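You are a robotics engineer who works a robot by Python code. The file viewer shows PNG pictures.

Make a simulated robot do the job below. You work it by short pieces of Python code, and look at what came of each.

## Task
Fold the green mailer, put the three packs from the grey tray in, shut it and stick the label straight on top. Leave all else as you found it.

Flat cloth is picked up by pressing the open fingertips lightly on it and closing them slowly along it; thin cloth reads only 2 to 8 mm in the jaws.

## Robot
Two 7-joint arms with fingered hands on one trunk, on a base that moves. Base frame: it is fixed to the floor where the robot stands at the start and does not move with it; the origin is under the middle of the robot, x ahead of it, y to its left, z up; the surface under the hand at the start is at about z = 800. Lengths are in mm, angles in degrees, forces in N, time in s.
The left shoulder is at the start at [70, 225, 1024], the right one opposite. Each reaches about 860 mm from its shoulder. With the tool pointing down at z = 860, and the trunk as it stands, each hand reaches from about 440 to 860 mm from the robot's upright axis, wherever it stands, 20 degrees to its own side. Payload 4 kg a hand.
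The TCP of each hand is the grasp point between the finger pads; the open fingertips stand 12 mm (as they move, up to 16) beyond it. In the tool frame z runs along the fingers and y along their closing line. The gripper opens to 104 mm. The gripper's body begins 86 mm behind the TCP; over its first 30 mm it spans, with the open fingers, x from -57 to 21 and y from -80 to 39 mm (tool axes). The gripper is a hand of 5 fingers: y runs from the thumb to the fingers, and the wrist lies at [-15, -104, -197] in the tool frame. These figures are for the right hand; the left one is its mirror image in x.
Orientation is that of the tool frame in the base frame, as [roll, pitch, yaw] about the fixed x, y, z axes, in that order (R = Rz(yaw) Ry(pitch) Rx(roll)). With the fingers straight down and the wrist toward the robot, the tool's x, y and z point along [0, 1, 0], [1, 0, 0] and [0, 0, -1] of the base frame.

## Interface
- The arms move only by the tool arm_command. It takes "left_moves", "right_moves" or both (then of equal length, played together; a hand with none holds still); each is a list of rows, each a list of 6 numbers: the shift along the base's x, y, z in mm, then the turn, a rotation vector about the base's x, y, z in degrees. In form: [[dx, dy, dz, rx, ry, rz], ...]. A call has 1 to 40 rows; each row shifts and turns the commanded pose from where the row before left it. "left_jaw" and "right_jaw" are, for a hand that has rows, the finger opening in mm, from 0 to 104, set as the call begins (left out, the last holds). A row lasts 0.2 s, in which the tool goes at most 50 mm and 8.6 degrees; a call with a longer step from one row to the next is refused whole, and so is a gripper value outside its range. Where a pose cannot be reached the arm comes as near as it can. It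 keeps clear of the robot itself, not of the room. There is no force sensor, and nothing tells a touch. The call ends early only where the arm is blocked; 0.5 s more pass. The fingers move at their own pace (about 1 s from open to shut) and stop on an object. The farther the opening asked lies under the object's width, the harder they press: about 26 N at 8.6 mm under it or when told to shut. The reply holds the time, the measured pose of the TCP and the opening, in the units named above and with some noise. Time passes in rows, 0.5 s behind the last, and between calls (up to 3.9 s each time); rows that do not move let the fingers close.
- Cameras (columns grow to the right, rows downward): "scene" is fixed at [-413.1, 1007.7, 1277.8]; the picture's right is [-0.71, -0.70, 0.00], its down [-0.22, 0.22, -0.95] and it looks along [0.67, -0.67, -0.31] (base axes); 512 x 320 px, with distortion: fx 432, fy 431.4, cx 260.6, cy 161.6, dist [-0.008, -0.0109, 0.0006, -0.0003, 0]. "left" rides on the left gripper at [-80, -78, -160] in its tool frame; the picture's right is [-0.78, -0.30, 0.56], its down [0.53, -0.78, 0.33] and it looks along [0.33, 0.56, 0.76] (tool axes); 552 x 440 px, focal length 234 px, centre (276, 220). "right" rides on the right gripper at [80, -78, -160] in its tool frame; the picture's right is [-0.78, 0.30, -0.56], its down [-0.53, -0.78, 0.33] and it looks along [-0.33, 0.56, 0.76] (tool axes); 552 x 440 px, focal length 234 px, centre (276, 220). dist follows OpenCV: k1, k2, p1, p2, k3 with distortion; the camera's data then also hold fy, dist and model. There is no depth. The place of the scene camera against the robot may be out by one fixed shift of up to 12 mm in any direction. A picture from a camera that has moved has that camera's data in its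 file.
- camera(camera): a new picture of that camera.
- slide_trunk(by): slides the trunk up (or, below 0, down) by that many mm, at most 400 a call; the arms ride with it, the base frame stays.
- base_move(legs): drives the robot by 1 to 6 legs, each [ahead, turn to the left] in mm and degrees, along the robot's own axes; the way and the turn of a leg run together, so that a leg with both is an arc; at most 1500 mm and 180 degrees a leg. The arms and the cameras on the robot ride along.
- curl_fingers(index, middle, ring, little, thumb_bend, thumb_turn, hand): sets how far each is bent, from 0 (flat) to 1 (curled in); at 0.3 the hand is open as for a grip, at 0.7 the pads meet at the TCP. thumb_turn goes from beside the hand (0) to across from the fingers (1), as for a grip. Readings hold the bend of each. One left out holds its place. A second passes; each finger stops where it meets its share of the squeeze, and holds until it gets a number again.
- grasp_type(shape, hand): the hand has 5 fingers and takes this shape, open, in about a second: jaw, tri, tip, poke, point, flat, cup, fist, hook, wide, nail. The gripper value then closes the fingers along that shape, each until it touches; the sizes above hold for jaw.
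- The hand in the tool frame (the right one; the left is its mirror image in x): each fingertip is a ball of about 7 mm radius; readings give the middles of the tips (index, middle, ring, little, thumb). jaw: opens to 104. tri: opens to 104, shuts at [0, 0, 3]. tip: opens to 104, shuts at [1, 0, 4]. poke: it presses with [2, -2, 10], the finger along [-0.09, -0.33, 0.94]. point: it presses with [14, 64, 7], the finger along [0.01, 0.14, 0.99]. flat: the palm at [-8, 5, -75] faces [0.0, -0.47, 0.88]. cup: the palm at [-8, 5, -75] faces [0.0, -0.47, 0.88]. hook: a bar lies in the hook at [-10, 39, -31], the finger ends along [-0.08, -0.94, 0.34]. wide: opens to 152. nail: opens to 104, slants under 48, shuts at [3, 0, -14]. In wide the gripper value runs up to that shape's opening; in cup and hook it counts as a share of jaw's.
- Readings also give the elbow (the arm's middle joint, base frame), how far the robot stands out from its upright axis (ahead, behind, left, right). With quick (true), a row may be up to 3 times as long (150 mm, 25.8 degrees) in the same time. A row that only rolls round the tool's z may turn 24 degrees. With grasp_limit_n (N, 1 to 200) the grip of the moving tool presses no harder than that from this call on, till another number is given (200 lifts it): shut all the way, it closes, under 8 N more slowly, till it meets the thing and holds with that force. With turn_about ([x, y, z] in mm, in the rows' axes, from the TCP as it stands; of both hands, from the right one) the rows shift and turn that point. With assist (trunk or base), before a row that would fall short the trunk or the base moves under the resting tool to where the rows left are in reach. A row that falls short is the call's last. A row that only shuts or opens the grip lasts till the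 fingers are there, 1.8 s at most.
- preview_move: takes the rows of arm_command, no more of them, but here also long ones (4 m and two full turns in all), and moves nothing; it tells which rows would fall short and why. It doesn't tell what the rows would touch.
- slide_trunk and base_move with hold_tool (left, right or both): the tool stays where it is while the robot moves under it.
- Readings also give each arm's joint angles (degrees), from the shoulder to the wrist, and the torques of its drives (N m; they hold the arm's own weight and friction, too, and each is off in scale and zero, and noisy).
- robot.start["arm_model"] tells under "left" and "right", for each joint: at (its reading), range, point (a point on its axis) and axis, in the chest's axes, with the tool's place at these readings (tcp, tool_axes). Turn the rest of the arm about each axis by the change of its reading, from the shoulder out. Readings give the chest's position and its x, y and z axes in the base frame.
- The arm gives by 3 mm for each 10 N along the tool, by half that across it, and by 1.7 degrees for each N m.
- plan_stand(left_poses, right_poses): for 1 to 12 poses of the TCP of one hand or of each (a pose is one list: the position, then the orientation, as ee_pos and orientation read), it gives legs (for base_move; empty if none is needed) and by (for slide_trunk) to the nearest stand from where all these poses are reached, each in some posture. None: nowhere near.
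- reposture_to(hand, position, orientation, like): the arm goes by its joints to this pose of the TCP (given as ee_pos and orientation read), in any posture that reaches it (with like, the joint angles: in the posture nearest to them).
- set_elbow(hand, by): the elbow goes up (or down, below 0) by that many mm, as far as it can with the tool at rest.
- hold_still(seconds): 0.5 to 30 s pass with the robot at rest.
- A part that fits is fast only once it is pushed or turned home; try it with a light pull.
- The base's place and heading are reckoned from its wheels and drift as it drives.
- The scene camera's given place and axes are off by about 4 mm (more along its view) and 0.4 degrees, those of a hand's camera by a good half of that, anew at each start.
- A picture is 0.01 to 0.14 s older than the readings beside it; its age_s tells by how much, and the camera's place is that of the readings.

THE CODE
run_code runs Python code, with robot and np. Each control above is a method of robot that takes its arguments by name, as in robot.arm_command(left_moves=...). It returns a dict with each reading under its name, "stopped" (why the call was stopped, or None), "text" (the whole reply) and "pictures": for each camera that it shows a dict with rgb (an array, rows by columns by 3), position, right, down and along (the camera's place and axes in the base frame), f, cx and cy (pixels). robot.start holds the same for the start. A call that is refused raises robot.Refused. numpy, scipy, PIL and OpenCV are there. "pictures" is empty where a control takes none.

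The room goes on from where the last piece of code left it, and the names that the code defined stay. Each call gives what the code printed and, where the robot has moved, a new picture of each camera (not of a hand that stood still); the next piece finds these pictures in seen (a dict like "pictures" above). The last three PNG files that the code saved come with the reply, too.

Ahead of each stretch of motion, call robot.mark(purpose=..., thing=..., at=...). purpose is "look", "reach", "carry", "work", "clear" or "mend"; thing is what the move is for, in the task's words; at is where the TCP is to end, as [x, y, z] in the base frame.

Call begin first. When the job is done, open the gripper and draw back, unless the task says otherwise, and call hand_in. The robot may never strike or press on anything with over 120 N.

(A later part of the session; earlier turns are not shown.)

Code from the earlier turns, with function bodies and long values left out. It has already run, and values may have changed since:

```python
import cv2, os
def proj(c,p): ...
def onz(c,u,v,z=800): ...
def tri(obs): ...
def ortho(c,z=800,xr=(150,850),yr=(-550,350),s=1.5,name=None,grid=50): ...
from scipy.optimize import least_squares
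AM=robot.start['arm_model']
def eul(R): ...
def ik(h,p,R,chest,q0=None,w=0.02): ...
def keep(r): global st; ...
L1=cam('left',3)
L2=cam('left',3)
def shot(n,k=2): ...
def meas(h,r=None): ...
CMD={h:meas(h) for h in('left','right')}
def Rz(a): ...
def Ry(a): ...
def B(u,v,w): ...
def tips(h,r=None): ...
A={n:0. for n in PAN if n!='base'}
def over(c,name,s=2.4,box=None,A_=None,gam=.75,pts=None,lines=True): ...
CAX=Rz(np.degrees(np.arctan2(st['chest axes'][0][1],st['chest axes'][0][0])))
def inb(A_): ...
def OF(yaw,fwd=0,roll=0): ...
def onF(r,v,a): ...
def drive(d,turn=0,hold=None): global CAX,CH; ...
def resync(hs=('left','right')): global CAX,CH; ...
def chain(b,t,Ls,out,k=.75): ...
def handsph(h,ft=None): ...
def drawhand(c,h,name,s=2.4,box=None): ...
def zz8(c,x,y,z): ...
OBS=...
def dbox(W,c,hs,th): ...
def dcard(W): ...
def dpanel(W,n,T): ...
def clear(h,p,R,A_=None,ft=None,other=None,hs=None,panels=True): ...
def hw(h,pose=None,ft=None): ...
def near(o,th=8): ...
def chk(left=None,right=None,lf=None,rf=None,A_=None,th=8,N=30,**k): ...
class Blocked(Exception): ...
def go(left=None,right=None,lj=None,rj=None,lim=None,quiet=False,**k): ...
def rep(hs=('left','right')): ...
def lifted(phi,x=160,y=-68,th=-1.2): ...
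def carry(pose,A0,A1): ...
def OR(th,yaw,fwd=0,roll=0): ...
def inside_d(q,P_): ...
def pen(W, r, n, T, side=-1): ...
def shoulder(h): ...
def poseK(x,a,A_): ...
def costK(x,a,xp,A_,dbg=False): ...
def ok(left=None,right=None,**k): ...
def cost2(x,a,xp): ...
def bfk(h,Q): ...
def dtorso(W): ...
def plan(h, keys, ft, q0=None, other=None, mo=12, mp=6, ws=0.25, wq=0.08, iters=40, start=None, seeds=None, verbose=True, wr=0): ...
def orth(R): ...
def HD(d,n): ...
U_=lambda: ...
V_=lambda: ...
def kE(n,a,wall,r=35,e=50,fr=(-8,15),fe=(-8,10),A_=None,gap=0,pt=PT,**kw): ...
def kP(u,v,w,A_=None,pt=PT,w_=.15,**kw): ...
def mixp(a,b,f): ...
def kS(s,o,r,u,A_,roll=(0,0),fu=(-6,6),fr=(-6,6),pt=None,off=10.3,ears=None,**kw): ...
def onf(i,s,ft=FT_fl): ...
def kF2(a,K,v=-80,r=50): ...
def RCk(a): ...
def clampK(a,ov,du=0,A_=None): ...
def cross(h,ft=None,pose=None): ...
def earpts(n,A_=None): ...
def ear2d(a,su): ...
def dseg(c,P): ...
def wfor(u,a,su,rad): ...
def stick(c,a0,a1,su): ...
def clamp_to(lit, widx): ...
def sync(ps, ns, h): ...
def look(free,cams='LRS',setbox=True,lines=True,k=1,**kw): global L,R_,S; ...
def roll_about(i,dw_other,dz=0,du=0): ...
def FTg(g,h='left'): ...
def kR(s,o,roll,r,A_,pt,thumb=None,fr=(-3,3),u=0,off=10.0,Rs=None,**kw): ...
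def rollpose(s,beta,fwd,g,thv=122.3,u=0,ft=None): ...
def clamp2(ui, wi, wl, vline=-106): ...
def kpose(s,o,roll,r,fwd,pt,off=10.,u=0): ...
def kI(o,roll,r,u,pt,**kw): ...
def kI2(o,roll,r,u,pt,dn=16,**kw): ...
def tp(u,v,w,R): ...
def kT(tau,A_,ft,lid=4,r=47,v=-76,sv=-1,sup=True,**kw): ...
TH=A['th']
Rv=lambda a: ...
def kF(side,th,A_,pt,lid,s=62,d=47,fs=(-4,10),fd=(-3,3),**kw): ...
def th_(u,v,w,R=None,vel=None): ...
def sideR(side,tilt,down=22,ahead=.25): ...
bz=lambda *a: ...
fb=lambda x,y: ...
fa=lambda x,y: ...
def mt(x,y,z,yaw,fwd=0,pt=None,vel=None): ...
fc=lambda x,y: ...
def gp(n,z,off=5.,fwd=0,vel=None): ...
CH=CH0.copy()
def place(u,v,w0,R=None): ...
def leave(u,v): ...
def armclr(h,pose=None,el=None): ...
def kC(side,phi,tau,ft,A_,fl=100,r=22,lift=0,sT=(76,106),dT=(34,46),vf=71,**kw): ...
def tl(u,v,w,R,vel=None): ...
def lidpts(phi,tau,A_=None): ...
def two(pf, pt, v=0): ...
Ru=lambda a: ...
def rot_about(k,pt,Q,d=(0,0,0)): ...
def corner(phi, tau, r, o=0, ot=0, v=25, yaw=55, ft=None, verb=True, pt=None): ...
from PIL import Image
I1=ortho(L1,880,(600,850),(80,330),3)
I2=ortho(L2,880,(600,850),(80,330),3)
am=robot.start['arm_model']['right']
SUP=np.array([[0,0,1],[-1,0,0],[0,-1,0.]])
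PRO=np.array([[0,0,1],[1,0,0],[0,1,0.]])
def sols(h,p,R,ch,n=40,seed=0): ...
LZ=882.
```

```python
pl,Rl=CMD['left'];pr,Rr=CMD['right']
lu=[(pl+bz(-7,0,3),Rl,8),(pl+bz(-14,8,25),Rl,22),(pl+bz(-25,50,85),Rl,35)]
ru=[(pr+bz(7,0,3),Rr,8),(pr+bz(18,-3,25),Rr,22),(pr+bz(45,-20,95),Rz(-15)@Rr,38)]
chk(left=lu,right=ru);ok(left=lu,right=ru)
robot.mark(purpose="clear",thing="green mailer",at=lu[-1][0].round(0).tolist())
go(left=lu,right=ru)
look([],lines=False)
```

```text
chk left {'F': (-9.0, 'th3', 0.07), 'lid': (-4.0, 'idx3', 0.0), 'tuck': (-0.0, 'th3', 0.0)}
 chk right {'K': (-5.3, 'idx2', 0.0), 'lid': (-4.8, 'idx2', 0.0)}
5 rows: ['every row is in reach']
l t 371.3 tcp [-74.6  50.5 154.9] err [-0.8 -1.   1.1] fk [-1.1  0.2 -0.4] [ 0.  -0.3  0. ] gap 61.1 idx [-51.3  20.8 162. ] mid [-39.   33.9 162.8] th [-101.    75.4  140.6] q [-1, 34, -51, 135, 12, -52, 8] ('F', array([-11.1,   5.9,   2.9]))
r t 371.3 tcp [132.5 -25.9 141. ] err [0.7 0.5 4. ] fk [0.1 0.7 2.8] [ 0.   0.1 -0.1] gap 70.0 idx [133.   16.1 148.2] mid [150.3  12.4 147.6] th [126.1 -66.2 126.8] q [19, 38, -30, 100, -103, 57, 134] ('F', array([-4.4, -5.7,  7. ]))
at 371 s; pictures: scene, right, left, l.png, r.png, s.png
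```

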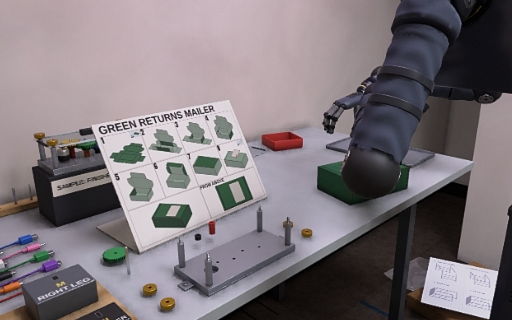

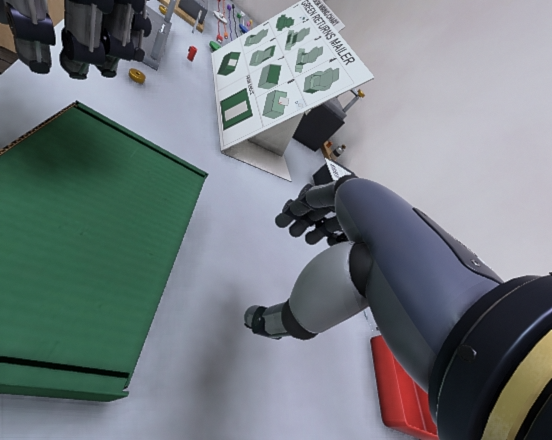

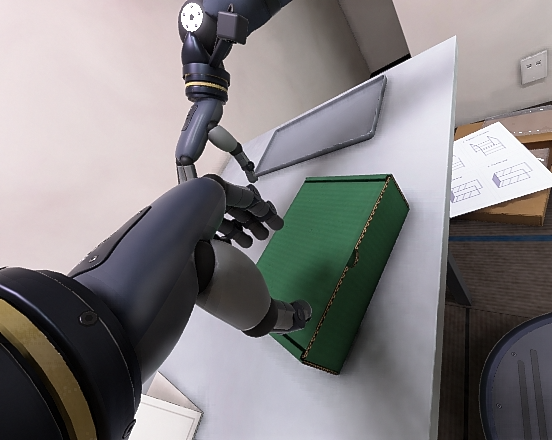

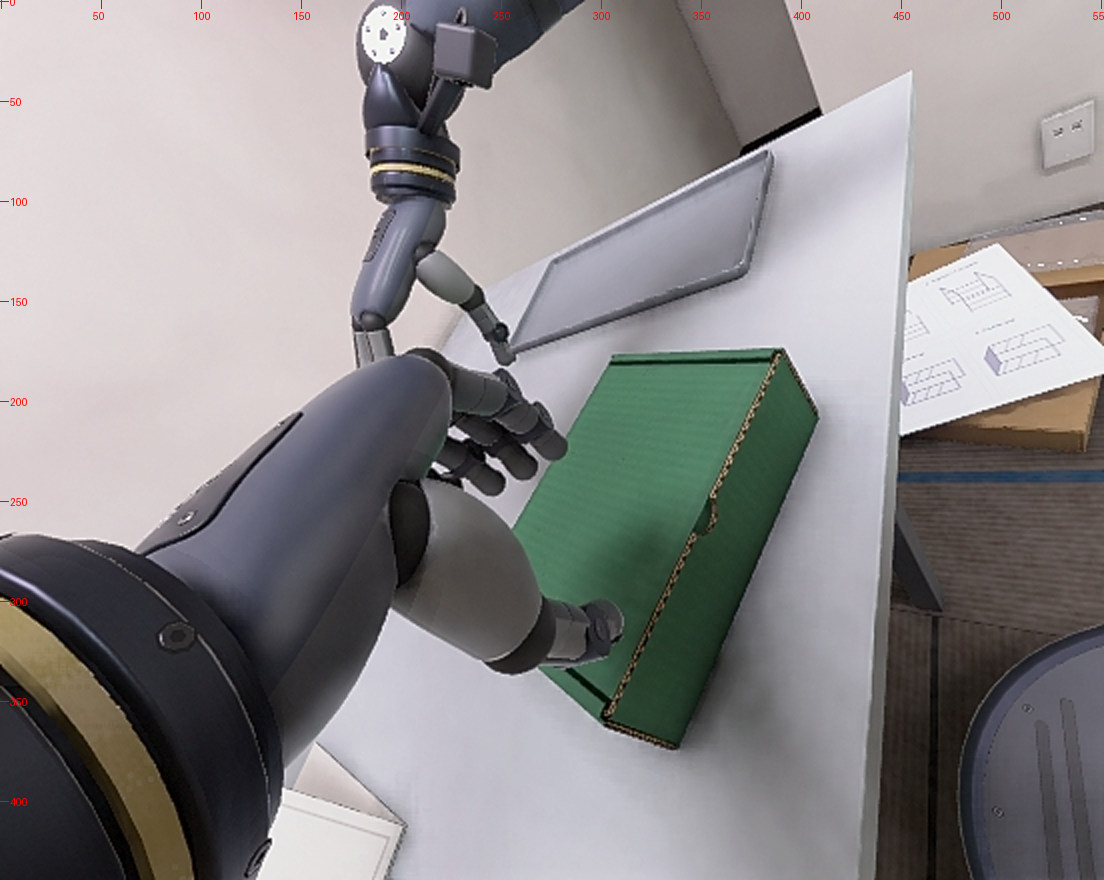

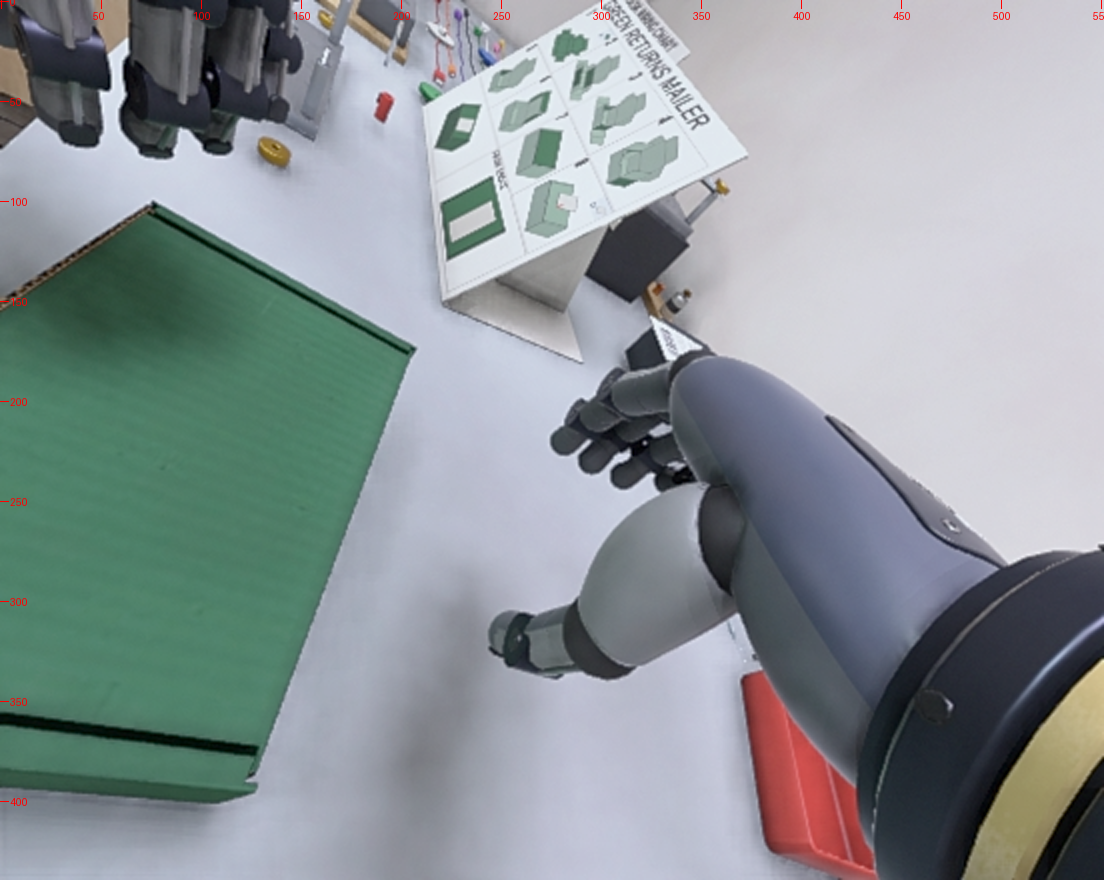

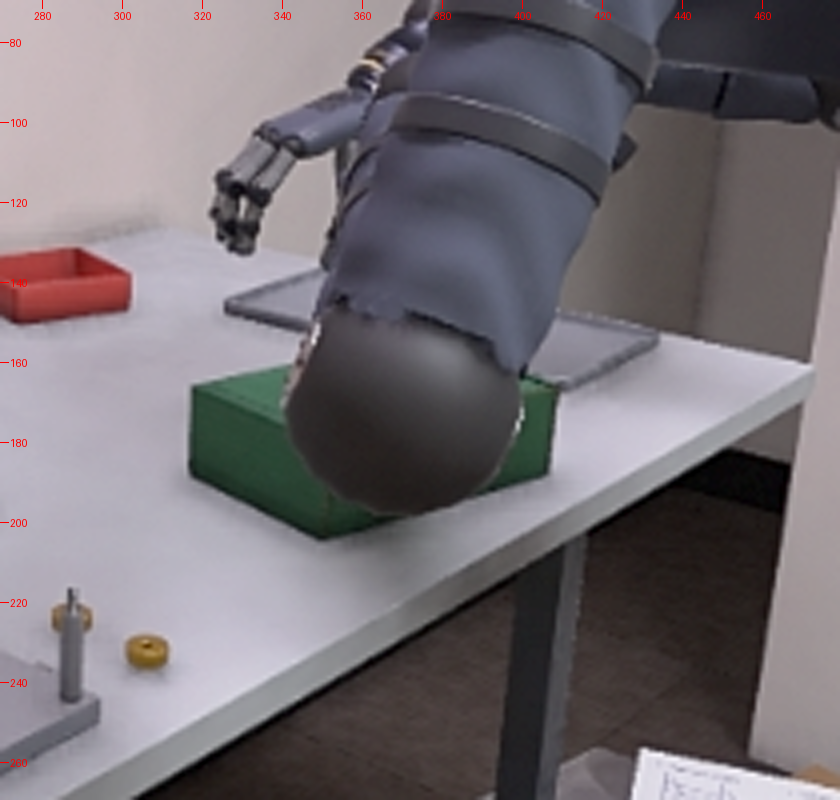

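```python
A['F']=89
look('x y th F',k=4,rngs=(6,4,3))
Rk=shot('right',12);Sk=shot('scene',12)
def rect(c,quad,W=1200,H=850):
    M=cv2.getPerspectiveTransform(np.float32([[0,0],[W,0],[W,H],[0,H]]),np.float32(quad))
    return cv2.warpPerspective(np.ascontiguousarray(c['rgb']),M,(W,H),flags=cv2.INTER_LANCZOS4|cv2.WARP_INVERSE_MAP)
a=rect(Sk,[[91.5,124.5],[229,99.5],[267.5,196],[139.5,251.5]])
Image.fromarray(a).save('a.png')
over(Rk,'b.png',s=7,box=(200,20,360,170),lines=False,gam=1)
```

```text
fit {'x': (223.2, 0.1), 'y': (-77.6, 0.2), 'th': (-13.7, 0.1), 'F': (90.5, 0.2)} [205, 114, 149] med 0.51
at 371 s; pictures: s.png, a.png, b.png
```

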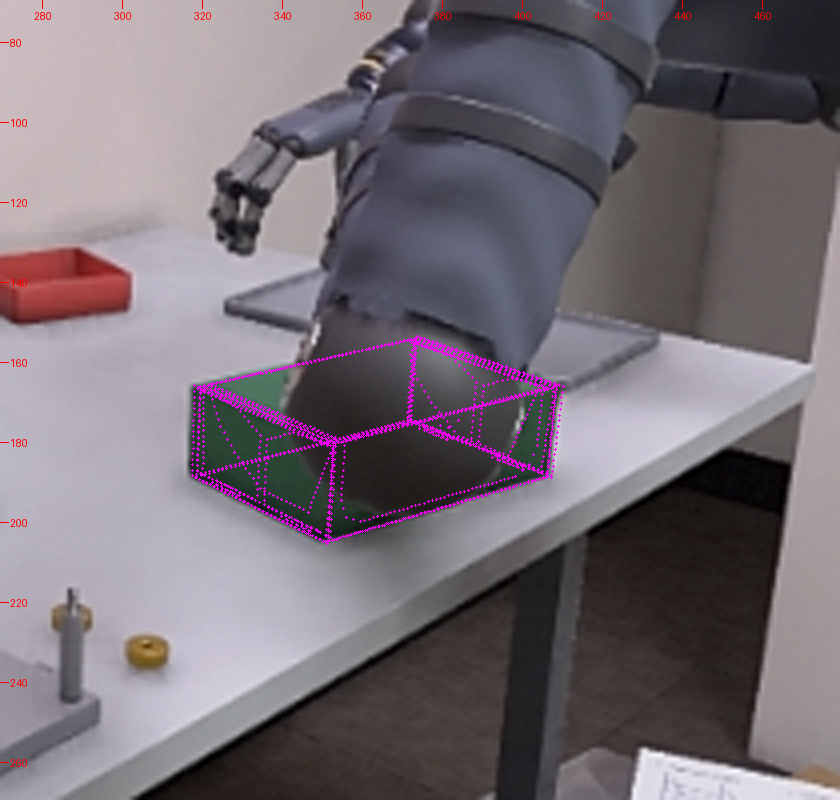

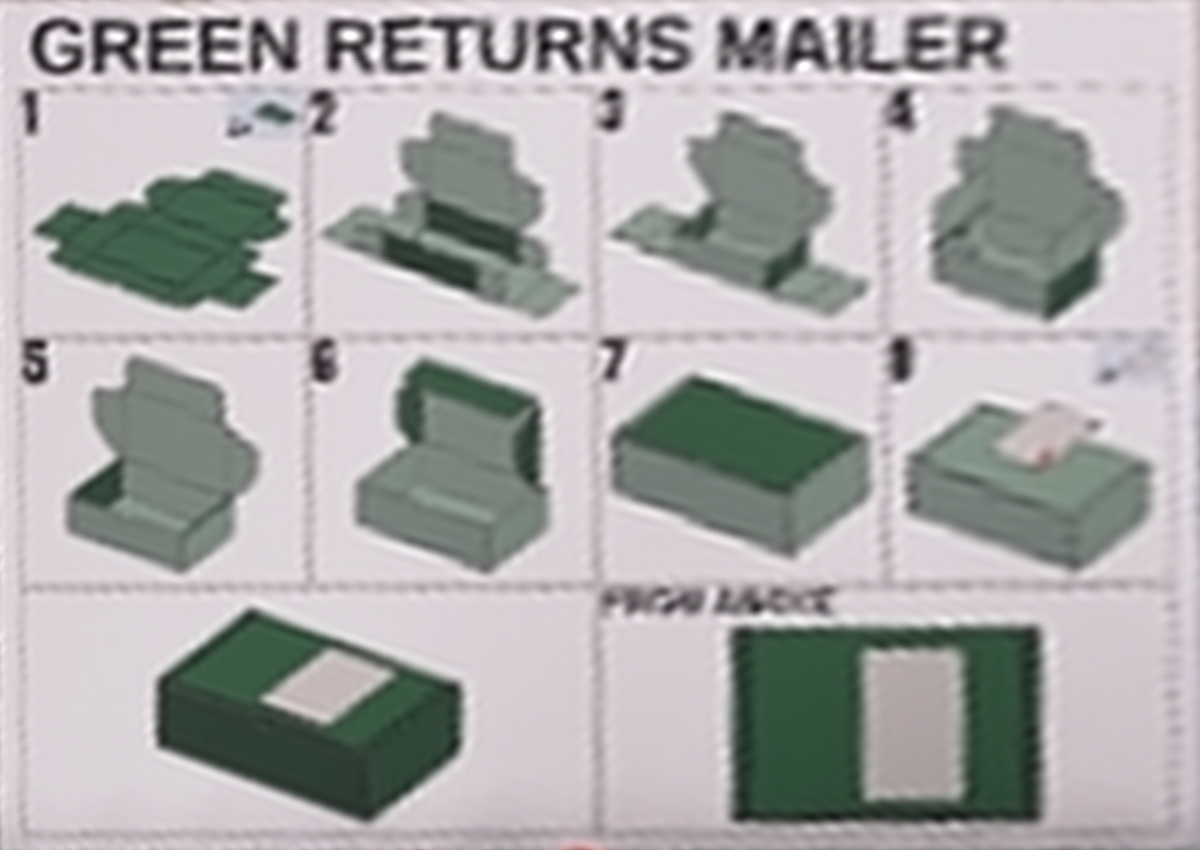

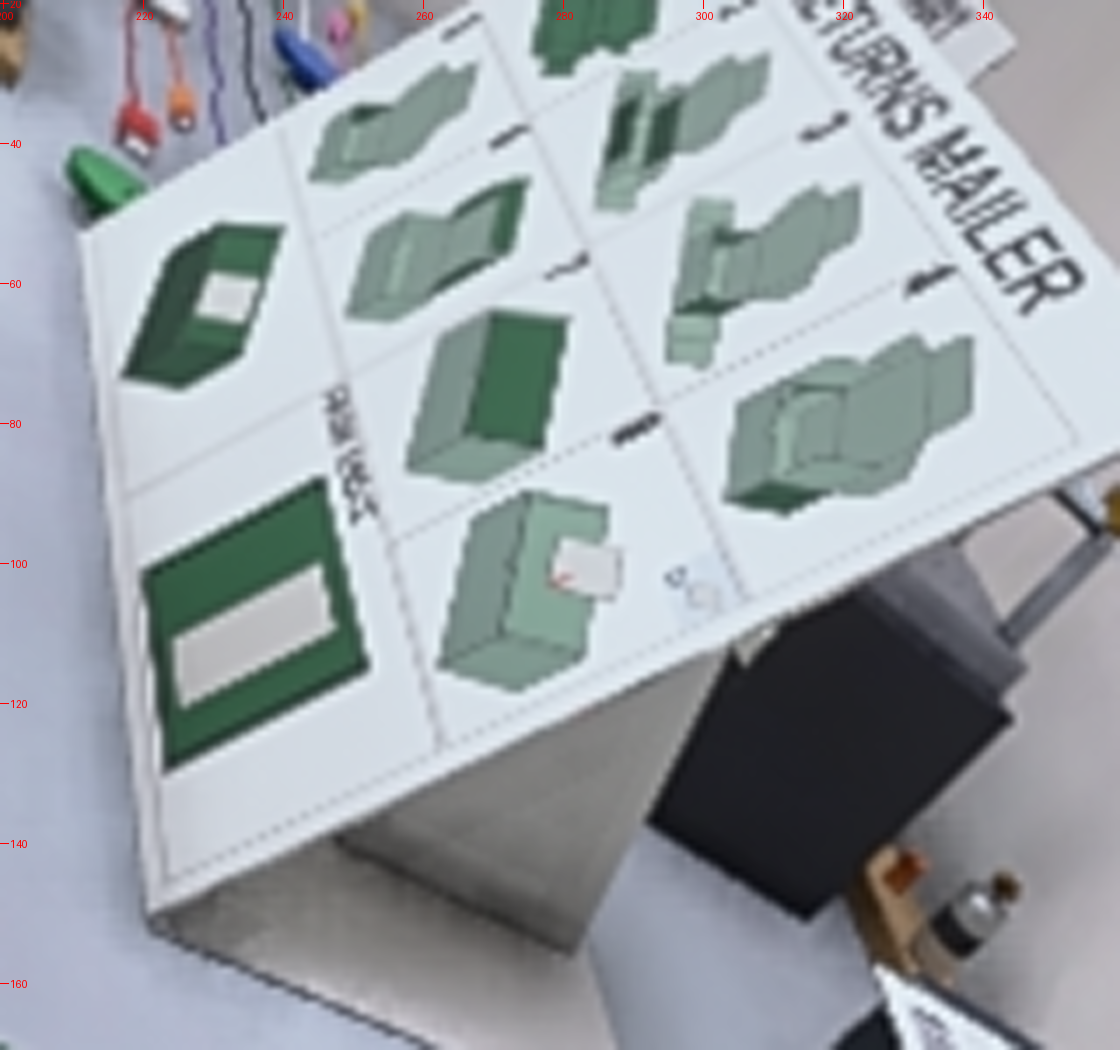

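```python
def arc(x,y,h,d,t):
    a=np.radians(t);dx,dy=(d,0) if abs(t)<1e-6 else (d*np.sin(a)/a,d*(1-np.cos(a))/a)
    v=Rz(h)@[dx,dy,0];return x+v[0],y+v[1],h+t
def rel(p,R,b,z=None):
    # world pose -> chest frame for base b
    Q=Rz(b[2]);return Q.T@(p-np.array([b[0],b[1],CH[2] if z is None else z])),Q.T@R
b0=st['robot x, y, heading']
G0=(np.array([646,192,LZ]),Rz(35)@SUP)
for d,t in((90,20),(90,25),(120,25),(110,30)):
    b=arc(*b0,d,t);p,R=rel(*G0,b)
    s=sols('right',p,R,[0,0,0],16)
    print(d,t,np.round(b),[(round(m),q.round().astype(int).tolist(),(Rz(b[2])@el+[b[0],b[1],CH[2]]).round().astype(int).tolist()) for m,q,el in s[:4]])
# placing
for bx in(-141,-230,-280):
    R=Rz(TH+35)@np.eye(3);Rp=Rz(TH)@Ry(22)@Rz(35)@SUP;p=B(-40,-19.5,73+38)
    p_,R__=rel(p,Rp,(bx,0,0));s=sols('right',p_,R__,[0,0,0],16)
    print('place',bx,[(round(m),q.round().astype(int).tolist(),(el+[bx,0,CH[2]]).round().astype(int).tolist()) for m,q,el in s[:4]])
print(near(clear('right',p,Rp,ft=FTg(0,'right')),30),near(clear('right',p,Rp,ft=FTg(14,'right')),30))
```

```text
90 20 [-53.  14.  20.] [(39, [53, 16, -91, 57, 1, -29, -99], [356, -152, 1138]), (24, [68, 11, -123, 57, 1, -29, -67], [386, -119, 1197]), (6, [28, 0, -27, 57, 1, -30, -166], [247, -109, 1048]), (3, [25, -11, -4, 57, 1, -30, 169], [211, -60, 1046])]
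90 25 [-54.  17.  25.] [(46, [58, 23, -101, 64, -1, -32, -85], [388, -149, 1162]), (25, [68, 19, -122, 64, -2, -32, -64], [406, -120, 1203]), (0, [21, -6, -4, 64, 2, -32, 172], [212, -67, 1033])]
120 25 [-25.  24.  25.] [(47, [38, 24, -69, 71, -4, -36, -112], [362, -177, 1095]), (42, [58, 25, -105, 71, -4, -37, -80], [419, -155, 1167]), (24, [68, 21, -123, 71, -3, -38, -63], [438, -125, 1206]), (7, [18, 5, -21, 71, -1, -35, -165], [249, -118, 1024])]
110 30 [-36.  26.  30.] [(54, [38, 31, -70, 74, -5, -36, -107], [374, -177, 1106]), (43, [58, 32, -104, 74, -6, -38, -77], [426, -152, 1173]), (25, [68, 28, -122, 74, -5, -39, -61], [444, -122, 1210]), (9, [16, 9, -18, 74, 0, -35, -163], [253, -122, 1022])]
place -141 [(10, [19, 50, -85, 134, -7, -63, -103], [4, -463, 1115]), (7, [68, 33, -140, 134, -11, -70, -57], [187, -394, 1213]), (0, [-43, -23, -4, 134, 10, -67, 145], [-263, -95, 1096]), (0, [-39, 0, -15, 134, 7, -63, 172], [-264, -218, 1063])]
place -230 [(19, [22, 46, -71, 125, 10, -58, -116], [-64, -448, 1107]), (0, [-23, -23, 0, 125, 7, -75, 151], [-263, -97, 1044]), (0, [-21, -3, -12, 125, 10, -72, 172], [-261, -202, 1018])]
place -280 [(2, [28, 44, -71, 118, -162, 56, 61], [-85, -439, 1112]), (1, [-4, 19, -28, 118, -163, 68, 18], [-215, -323, 1016]), (0, [-13, -23, 2, 118, 5, -77, 152], [-261, -97, 1031]), (0, [-12, -4, -10, 118, 11, -74, 172], [-259, -198, 1006])]
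{'F': (9.9, 'mid2'), 'lid': (9.9, 'mid2'), 'tuck': (10.3, 'mid2')} {'F': (6.3, 'mid2'), 'lid': (6.2, 'mid2'), 'tuck': (6.5, 'mid2')}
at 371 s; pictures: none, as the robot has not moved
```

```python
DR=(100,25);b1=arc(*b0,*DR);print(b1)
hd=Rz(35)@[1,0,0]
PG=(G0[0]-95*hd+[0,0,45],Rz(35)@Ry(8)@SUP)
p_,R__=rel(*PG,b1);Q0=Rz(b0[2]);PG0=(Q0@p_+[b0[0],b0[1],CH[2]],Q0@R__)
qT,e,el=ik('right',CAX.T@(PG0[0]-CH),CAX.T@PG0[1],np.zeros(3),[45,28,-88,85,0,-40,-95]);print(qT.round(),e,PG0[0].round(),np.round(eul(PG0[1]),1))
q0=np.array(st['right_joint angles']);Qs=q0+(qT-q0)*np.linspace(0,1,11)[:,None];P_,RR_,EL_,WR_=bfk('right',Qs)
for i in range(11):print(P_[i].round(),EL_[i].round(),near(clear('right',P_[i],RR_[i],other=hw('left')),45))
print('drive sweep')
for f in np.linspace(0,1,6):
    b=arc(*b0,DR[0]*f,DR[1]*f);Q=Rz(b[2]-b0[2]);T_=lambda p:Q@(p-[b0[0],b0[1],0])+[b[0],b[1],0]
    print(round(f,1),T_(PG0[0]).round(),near(clear('right',T_(PG0[0]),Q@PG0[1]),50),'| L',T_(CMD['left'][0]).round(),near(clear('left',T_(CMD['left'][0]),Q@CMD['left'][1]),70),T_(np.array(st['left_elbow'])).round())
pl_=T_(CMD['left'][0]),Q@CMD['left'][1]
print(near(clear('right',*G0,other=hw('left',pl_)),300))
```

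```text
(np.float64(-44.26866549606767), np.float64(19.434448762492032), 24.8)
[  52.   39.  -90.   97.   10.  -51. -103.] 0.00481614657335031 [ 464. -154.  927.] [-98.   0. -80.]
[ 347. -135.  943.] [  27. -424. 1085.] {}
[368. -90. 973.] [  41. -423. 1090.] {}
[ 390.  -58. 1005.] [  54. -422. 1096.] {}
[ 414.  -39. 1033.] [  67. -422. 1103.] {}
[ 438.  -35. 1052.] [  79. -421. 1110.] {}
[ 461.  -42. 1058.] [  90. -421. 1118.] {}
[ 479.  -57. 1050.] [ 101. -421. 1127.] {}
[ 489.  -78. 1030.] [ 111. -421. 1136.] {}
[ 491. -101. 1001.] [ 121. -421. 1146.] {}
[ 483. -126.  966.] [ 130. -422. 1156.] {}
[ 464. -154.  927.] [ 138. -422. 1167.] {}
drive sweep
0.0 [ 464. -154.  927.] {} | L [164. -12. 957.] {'F': (65.5, 'th3'), 'lid': (65.9, 'th3'), 'tuck': (66.1, 'th3')} [ -61.  389. 1046.]
0.2 [495. -99. 927.] {} | L [184.  15. 957.] {'F': (62.2, 'th3'), 'lid': (62.3, 'th3'), 'tuck': (62.8, 'th3'), 'eFL': (64.6, 'th3'), 'flL': (64.9, 'th3'), 'oL': (62.6, 'th3'), 'sL': (62.2, 'th3'), 'iL': (62.6, 'th3')} [ -75.  395. 1047.]
0.4 [521. -43. 927.] {} | L [201.  44. 957.] {'F': (64.4, 'th3'), 'lid': (67.1, 'th3'), 'tuck': (69.3, 'th3'), 'eFL': (66.2, 'th3'), 'flL': (68.7, 'th3'), 'oL': (62.7, 'th3'), 'sL': (62.9, 'th3'), 'iL': (65.4, 'th3')} [ -90.  400. 1046.]
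0.6 [542.  16. 927.] {} | L [216.  75. 957.] {} [-105.  404. 1046.]
0.8 [558.  76. 927.] {} | L [228. 106. 957.] {} [-121.  407. 1046.]
1.0 [568. 138. 927.] {} | L [237. 139. 957.] {} [-137.  408. 1046.]
{'table': (14.0, 'mid1'), 'nuts': (299.1, 'wrist'), 'gear': (283.4, 'wrist'), 'bin': (256.4, 'cam'), 'stand': (4.0, 'idx3'), 'glass': (98.3, 'idx1'), 'frame': (44.0, 'mid1'), 'foot': (21.4, 'ring1'), 'card': (47.8, 'wrist'), 'base': (211.7, 'wrist'), 'F': (278.4, 'wrist'), 'K': (166.8, 'wrist'), 'lid': (171.3, 'wrist'), 'tuck': (281.5, 'wrist'), 'eKL': (167.9, 'wrist'), 'eFL': (229.8, 'wrist'), 'flL': (173.2, 'wrist'), 'oL': (163.5, 'wrist'), 'sL': (166.1, 'wrist'), 'iL': (170.2, 'wrist'), 'hand': (146.7, 'wrist')}
at 371 s; pictures: none, as the robot has not moved
```

```python
robot.mark(purpose="reach",thing="label",at=PG[0].round(0).tolist())
r=keep(robot.reposture_to(hand='right',position=PG0[0].round(1).tolist(),orientation=np.round(eul(PG0[1]),1).tolist(),like=qT.round(1).tolist()))
print(r['stopped'],st['right_ee_pos'],st['right_orientation'],st['right_joint angles'],st['chest position'])
assert r['stopped'] is None and np.linalg.norm(meas('right')[0]-PG0[0])<15
drive(*DR);rep()
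L=shot('left',3);R_=shot('right',3);S=shot('scene',2)
LB=np.array([[634,154,LZ],[634,230,LZ],[748,230,LZ],[748,154,LZ]])
over(L,'l.png',s=2,pts=LB);over(R_,'r.png',s=2,pts=LB,gam=1)
```

```text
None [463.6, -153.7, 925.4] [-98.2, -0.1, -80.0] [52.7, 39.1, -90.2, 97.3, 10.4, -51.3, -102.7] [-141.9, -3.3, 1331.8]
drive None [-46.5, 19.0, 24.8] [-46.3, 17.7, 1331.4]
l t 378.7 tcp [-41.1 211.4 154. ] err [-0.3 -0.2 -0.4] fk [0.3 0.2 0.4] [0. 0. 0.] gap 61.1 idx [ -7.3 194.4 161.1] mid [ -1.7 211.4 161.9] th [-75.5 222.6 139.7] q [-1, 34, -51, 135, 12, -52, 8] ('F', array([-11.4,   5.8,   3. ]))
r t 378.7 tcp [282.9 289.2 124.2] err [0.  0.3 0.5] fk [-0.  -0.3 -0.5] [0. 0. 0.] gap 70.0 idx [286.2 283.3  82.1] mid [273.2 295.4  83. ] th [288.9 296.3 166.4] q [53, 39, -90, 97, 10, -51, -103] ('F', array([ 7.3, -0. , -2.3]))
at 379 s; pictures: scene, right, left, l.png, r.png
```

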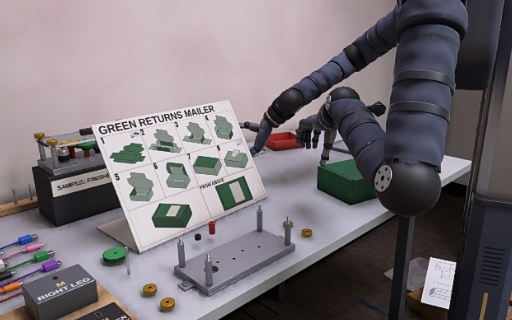

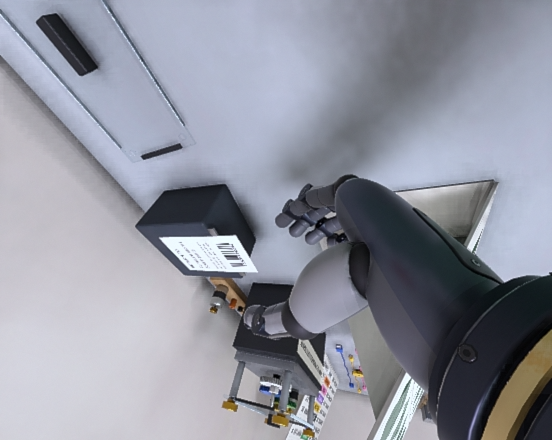

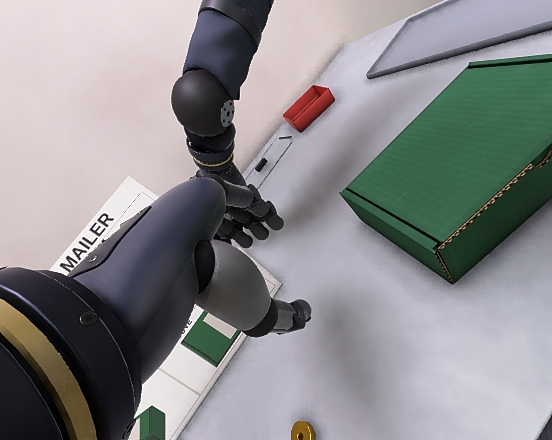

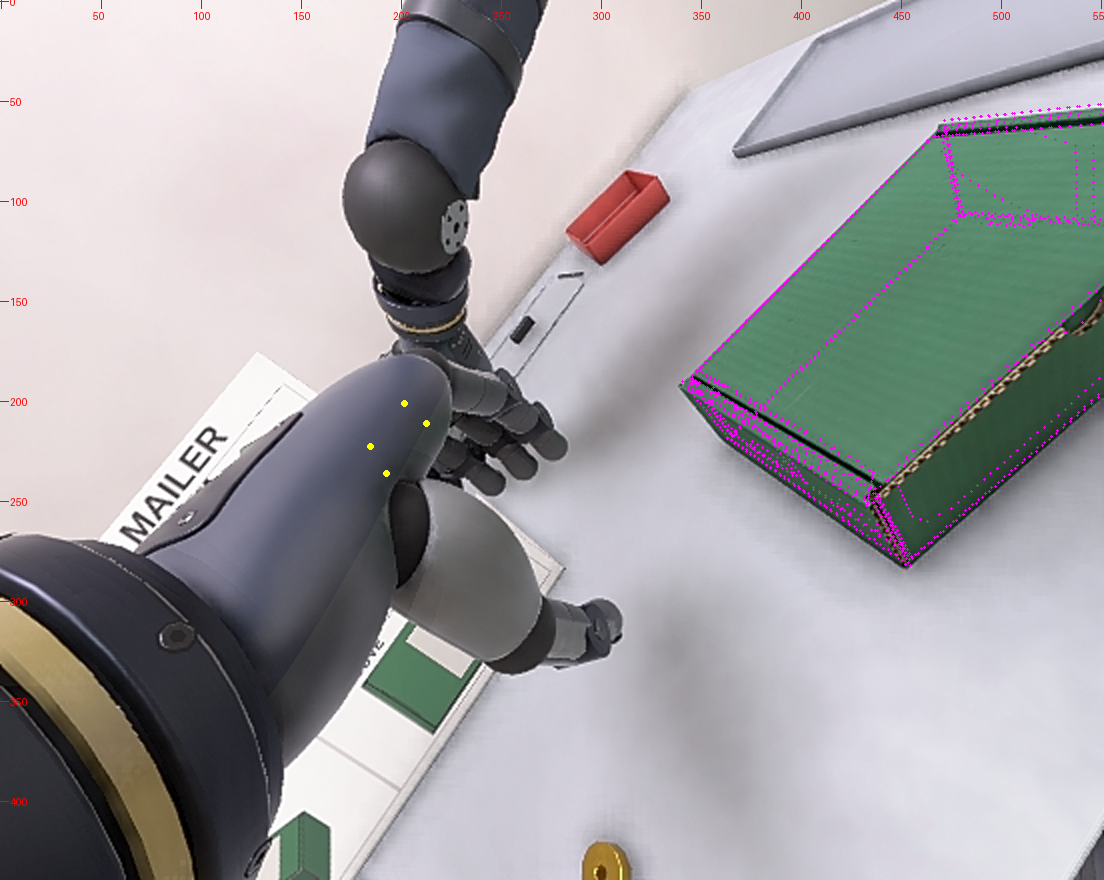

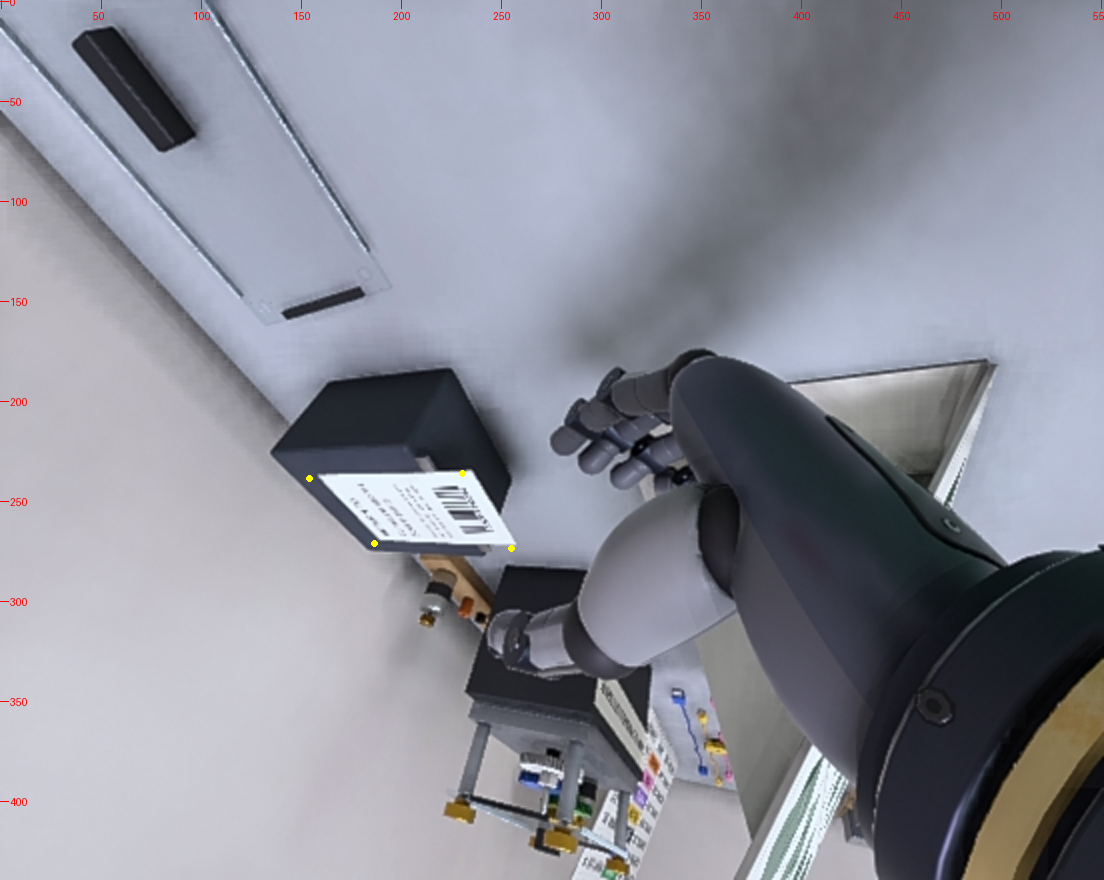

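```python
RA=shot('right',10)
over(RA,'r.png',s=8,box=(130,175,270,290),lines=False,gam=.8)
```

```text
at 379 s; pictures: r.png
```

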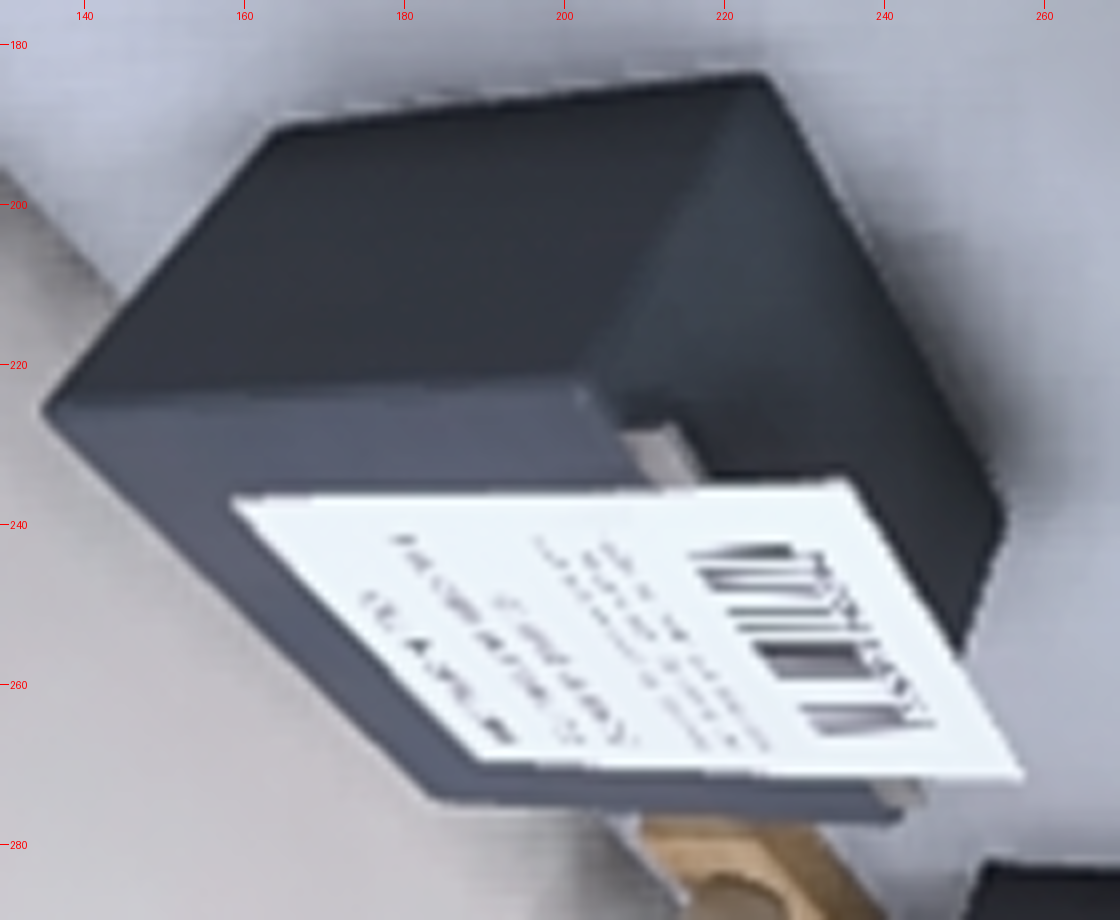

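```python
px=lambda X,Y,o=(130,175),s=8:np.array([o[0]+X/s-.5,o[1]+Y/s-.5])
SO=np.array([px(*a) for a in[(766,72),(275,128),(42,409),(585,383),(1008,520),(433,800),(905,822)]])
LO=np.array([px(*a) for a in[(230,497),(848,479),(1026,779),(478,762)]])
def standpts(x):
    c=np.array([[0,-1,0],[1,-1,0],[1,-1,1],[0,-1,1],[0,1,0],[1,1,1],[0,1,1.]])*[x[3],x[4]/2,x[5]]
    l=np.array([[x[7]-x[6],-x[8]/2,0],[-x[6],-x[8]/2,0],[-x[6],x[8]/2,0],[x[7]-x[6],x[8]/2,0]])+[0,0,x[5]+x[9]]
    o=np.array([x[0],x[1],801.]);return c@Rz(x[2]).T+o,l@Rz(x[2]).T+o
def res(x):
    c,l=standpts(x);return np.r_[(proj(RA,c)-SO).ravel(),2*(proj(RA,l)-LO).ravel(),(x[9]-1)/1]
s=least_squares(res,[665,192,0,105,116,80,30,114,76,1]);print(s.x.round(1),s.fun.round(1));SX=s.x
print(standpts(s.x)[1].round(1))
for z in(878,880,882,884):
    q=np.array([onz(RA,*u,z) for u in LO]);print(z,q[:,:2].round(1).tolist(),[round(np.linalg.norm(q[i]-q[i-1]),1) for i in range(4)],'bar',onz(RA,*px(674,422),z-1).round(1),onz(RA,*px(620,432),z-1).round(1))
```

```text
[668.2 198.2  -0.8 108.6 118.4  72.1  34.  117.   77.8   1.6] [ 0.2  0.   0.   0.1 -0.3  0.2 -0.1  0.3  0.3  0.1  0.4 -0.  -0.4  0.3 -0.3 -0.3 -0.7  0.8  0.8  0.1  0.4 -1.4  0.6]
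[[750.6 158.2 874.7]
 [633.7 159.7 874.7]
 [634.7 237.6 874.7]
 [751.6 236.  874.7]]
878 [[745.0, 154.8], [629.8, 155.3], [632.2, 232.1], [747.8, 232.7]] [np.float64(77.9), np.float64(115.2), np.float64(76.8), np.float64(115.6)] bar [652.5 143.3 877. ] [662.7 144.8 877. ]
880 [[741.6, 152.5], [628.0, 153.1], [630.3, 228.8], [744.4, 229.4]] [np.float64(76.9), np.float64(113.6), np.float64(75.7), np.float64(114.1)] bar [650.4 141.2 879. ] [660.4 142.7 879. ]
882 [[738.2, 150.3], [626.1, 150.8], [628.4, 225.5], [741.0, 226.1]] [np.float64(75.8), np.float64(112.1), np.float64(74.7), np.float64(112.5)] bar [648.3 139.1 881. ] [658.1 140.6 881. ]
884 [[734.8, 148.0], [624.3, 148.6], [626.5, 222.2], [737.5, 222.8]] [np.float64(74.8), np.float64(110.6), np.float64(73.7), np.float64(111.0)] bar [646.1 137.  883. ] [655.8 138.5 883. ]
at 379 s; pictures: none, as the robot has not moved
```

```python
YG=30;hd=Rz(YG)@[1,0,0];RG=Rz(YG)@SUP
G=np.array([641,196,877.]);OBS['stand']=([722,198,837],[55,60,37],-.8)
w1=[(G-48*hd+[0,0,10],Rz(YG+1)@Ry(2)@SUP,25),(G-26*hd,RG,14)]
chk(right=w1,rf=FTg(36,'right'),th=30);ok(right=w1)
robot.mark(purpose="reach",thing="label",at=G.round(0).tolist())
go(right=w1,rj=36,hold=1)
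print(meas('right')[0],st['right_fingertips'],armclr('right'))
RB=shot('right',10)
over(RB,'r.png',s=6,box=(130,160,330,320),lines=False,gam=.8,pts=standpts(SX)[1])
```

```text
chk right {'table': (20.3, 'mid1', 1.0), 'foot': (17.1, 'mid1', 1.0)}
5 rows: ['every row is in reach']
r t 380.2 tcp [321.6 347.6  72.9] err [-0.7  1.2 -0.6] fk [-0.6  0.4 -0. ] [0.2 0.  0.1] gap 36.4 idx [329.  346.1  48.6] mid [317.4 358.1  48.1] th [323.7 349.5  99.4] q [47, 24, -86, 71, -6, -42, -92] ('F', array([13.5,  0.9, -4.6]))
[617.8 184.2 876.4] [[6.2, 24.3, 4.3], [-10.4, 24.8, 4.2], [-26.0, 26.6, -0.1], [-41.9, 27.7, -11.9], [-0.1, -26.5, 2.9]] (array([440.,  98., 980.]), array([ 366., -169., 1122.]), {'card': 33.0})
at 380 s; pictures: scene, right, r.png
```

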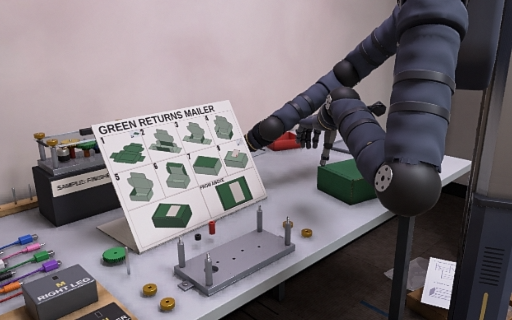

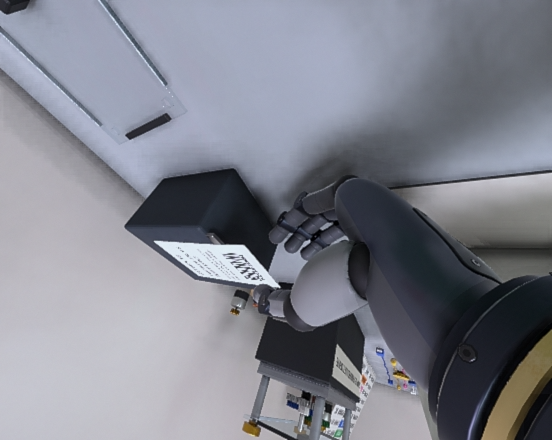

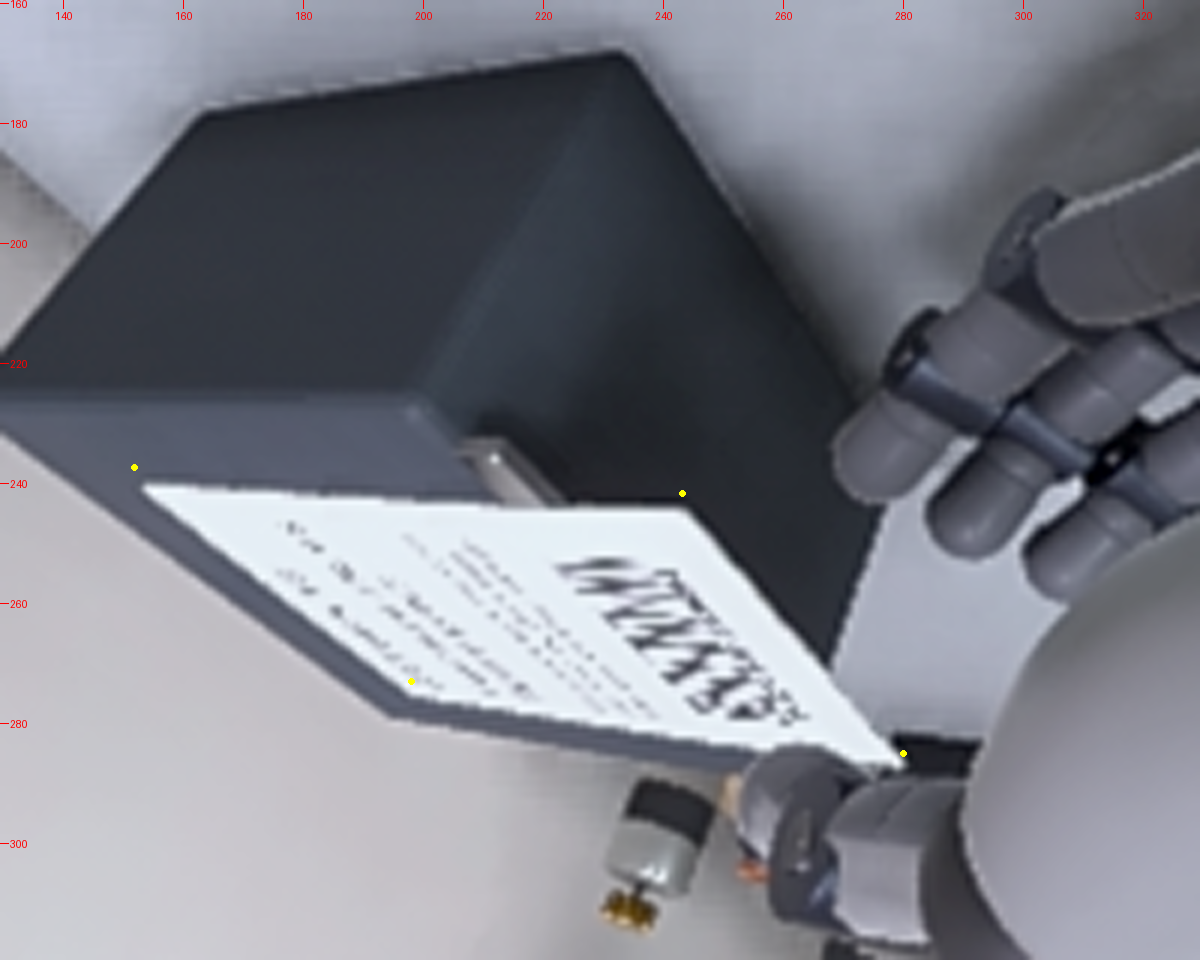

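```python
LO2=np.array([px(*a,o=(130,160),s=6) for a in[(139,483),(689,508),(907,767),(416,695)]])
for a,b in zip(LO,LO2):
    p,e=tri([(RA,*a),(RB,*b)]);print(p.round(1),e)
print('bar',tri([(RA,*px(674,422)),(RB,*px(503,438,(130,160),6))]))
print('stand',tri([(RA,*SO[0]),(RB,*px(624,49,(130,160),6))]),tri([(RA,*SO[1]),(RB,*px(201,113,(130,160),6))]))
def rect_(x):return np.array([[x[4],-x[5]/2,0],[0,-x[5]/2,0],[0,x[5]/2,0],[x[4],x[5]/2,0]])@Rz(x[3]).T+x[:3]
s=least_squares(lambda x:np.r_[(proj(RA,rect_(x))-LO).ravel(),(proj(RB,rect_(x))-LO2).ravel()],[633,196,877,0,115,77]);print(s.x.round(1),s.fun.round(1));LX=s.x
over(RB,'r.png',s=6,box=(200,170,360,330),lines=False,gam=.8,pts=np.r_[tips('right'),rect_(LX)])
```

```text
[746.7 157.2 877.3] [array([0.5, 0.8]), array([-0.7, -1. ])]
[628.  154.5 879.6] [array([0.7, 0.5]), array([-1. , -0.7])]
[629.5 229.2 880. ] [array([0.6, 0.2]), array([-0.9, -0.3])]
[749.7 235.8 876.8] [array([0.5, 0.5]), array([-0.6, -0.6])]
bar (array([652.87868798, 144.33052124, 876.64529988]), [array([0.3, 0.4]), array([-0.5, -0.6])])
stand (array([664.89619706, 137.36518545, 804.95156851]), [array([0.2, 0.7]), array([-0.3, -1. ])]) (array([774.91766091, 137.81782863, 802.37157054]), [array([0.2, 0.7]), array([-0.3, -0.9])])
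[631.2 196.  877.7  -0.5 115.   76.1] [ 0.7  0.9  0.3  1.3  1.   0.6  0.9 -0.  -0.6 -0.8 -0.8 -0.3 -0.  -0.5 -0.6 -0.7]
at 380 s; pictures: r.png
```

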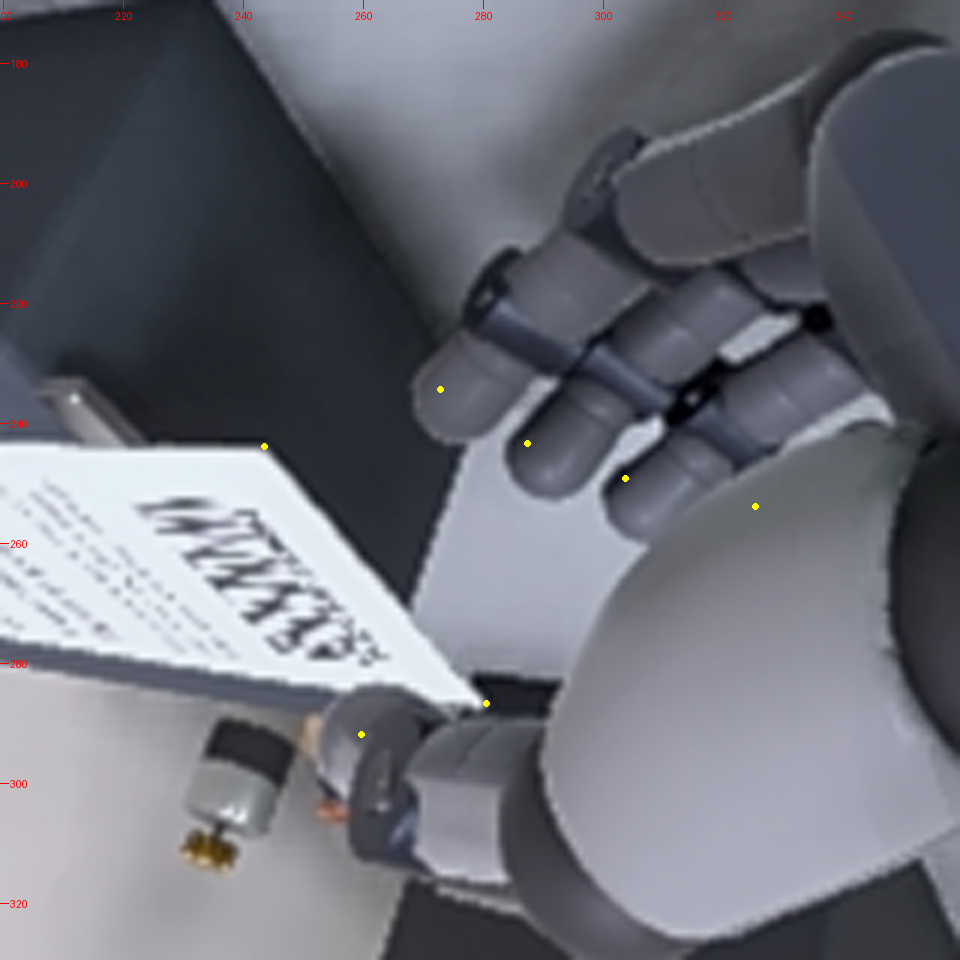

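```python
G=np.array([642,195.5,877.3]);w2=[(G,RG,9)]
ok(right=w2)
robot.mark(purpose="reach",thing="label",at=G.round(0).tolist())
go(right=w2)
RC=shot('right',6);print(meas('right')[0],tips('right').round(1))
over(RC,'r.png',s=6,box=(170,170,340,330),lines=False,gam=.8,pts=np.r_[tips('right'),rect_(LX)])
```

```text
3 rows: ['every row is in reach']
r t 381.2 tcp [342.8 364.6  72.1] err [ 0.4  0.3 -1.7] fk [-0.2  0.9  0.3] [ 0.1 -0.   0.2] gap 36.4 idx [350.2 363.2  47.8] mid [338.6 375.1  47.3] th [344.8 366.7  98.6] q [49, 21, -86, 64, -4, -38, -94] ('F', array([17. ,  1.5, -6.1]))
[642.4 195.8 875.6] [[649.3 192.7 851.3]
 [640.8 207.  850.8]
 [628.4 218.6 850.6]
 [611.1 226.1 848. ]
 [644.8 197.3 902.1]]
at 381 s; pictures: scene, right, r.png
```

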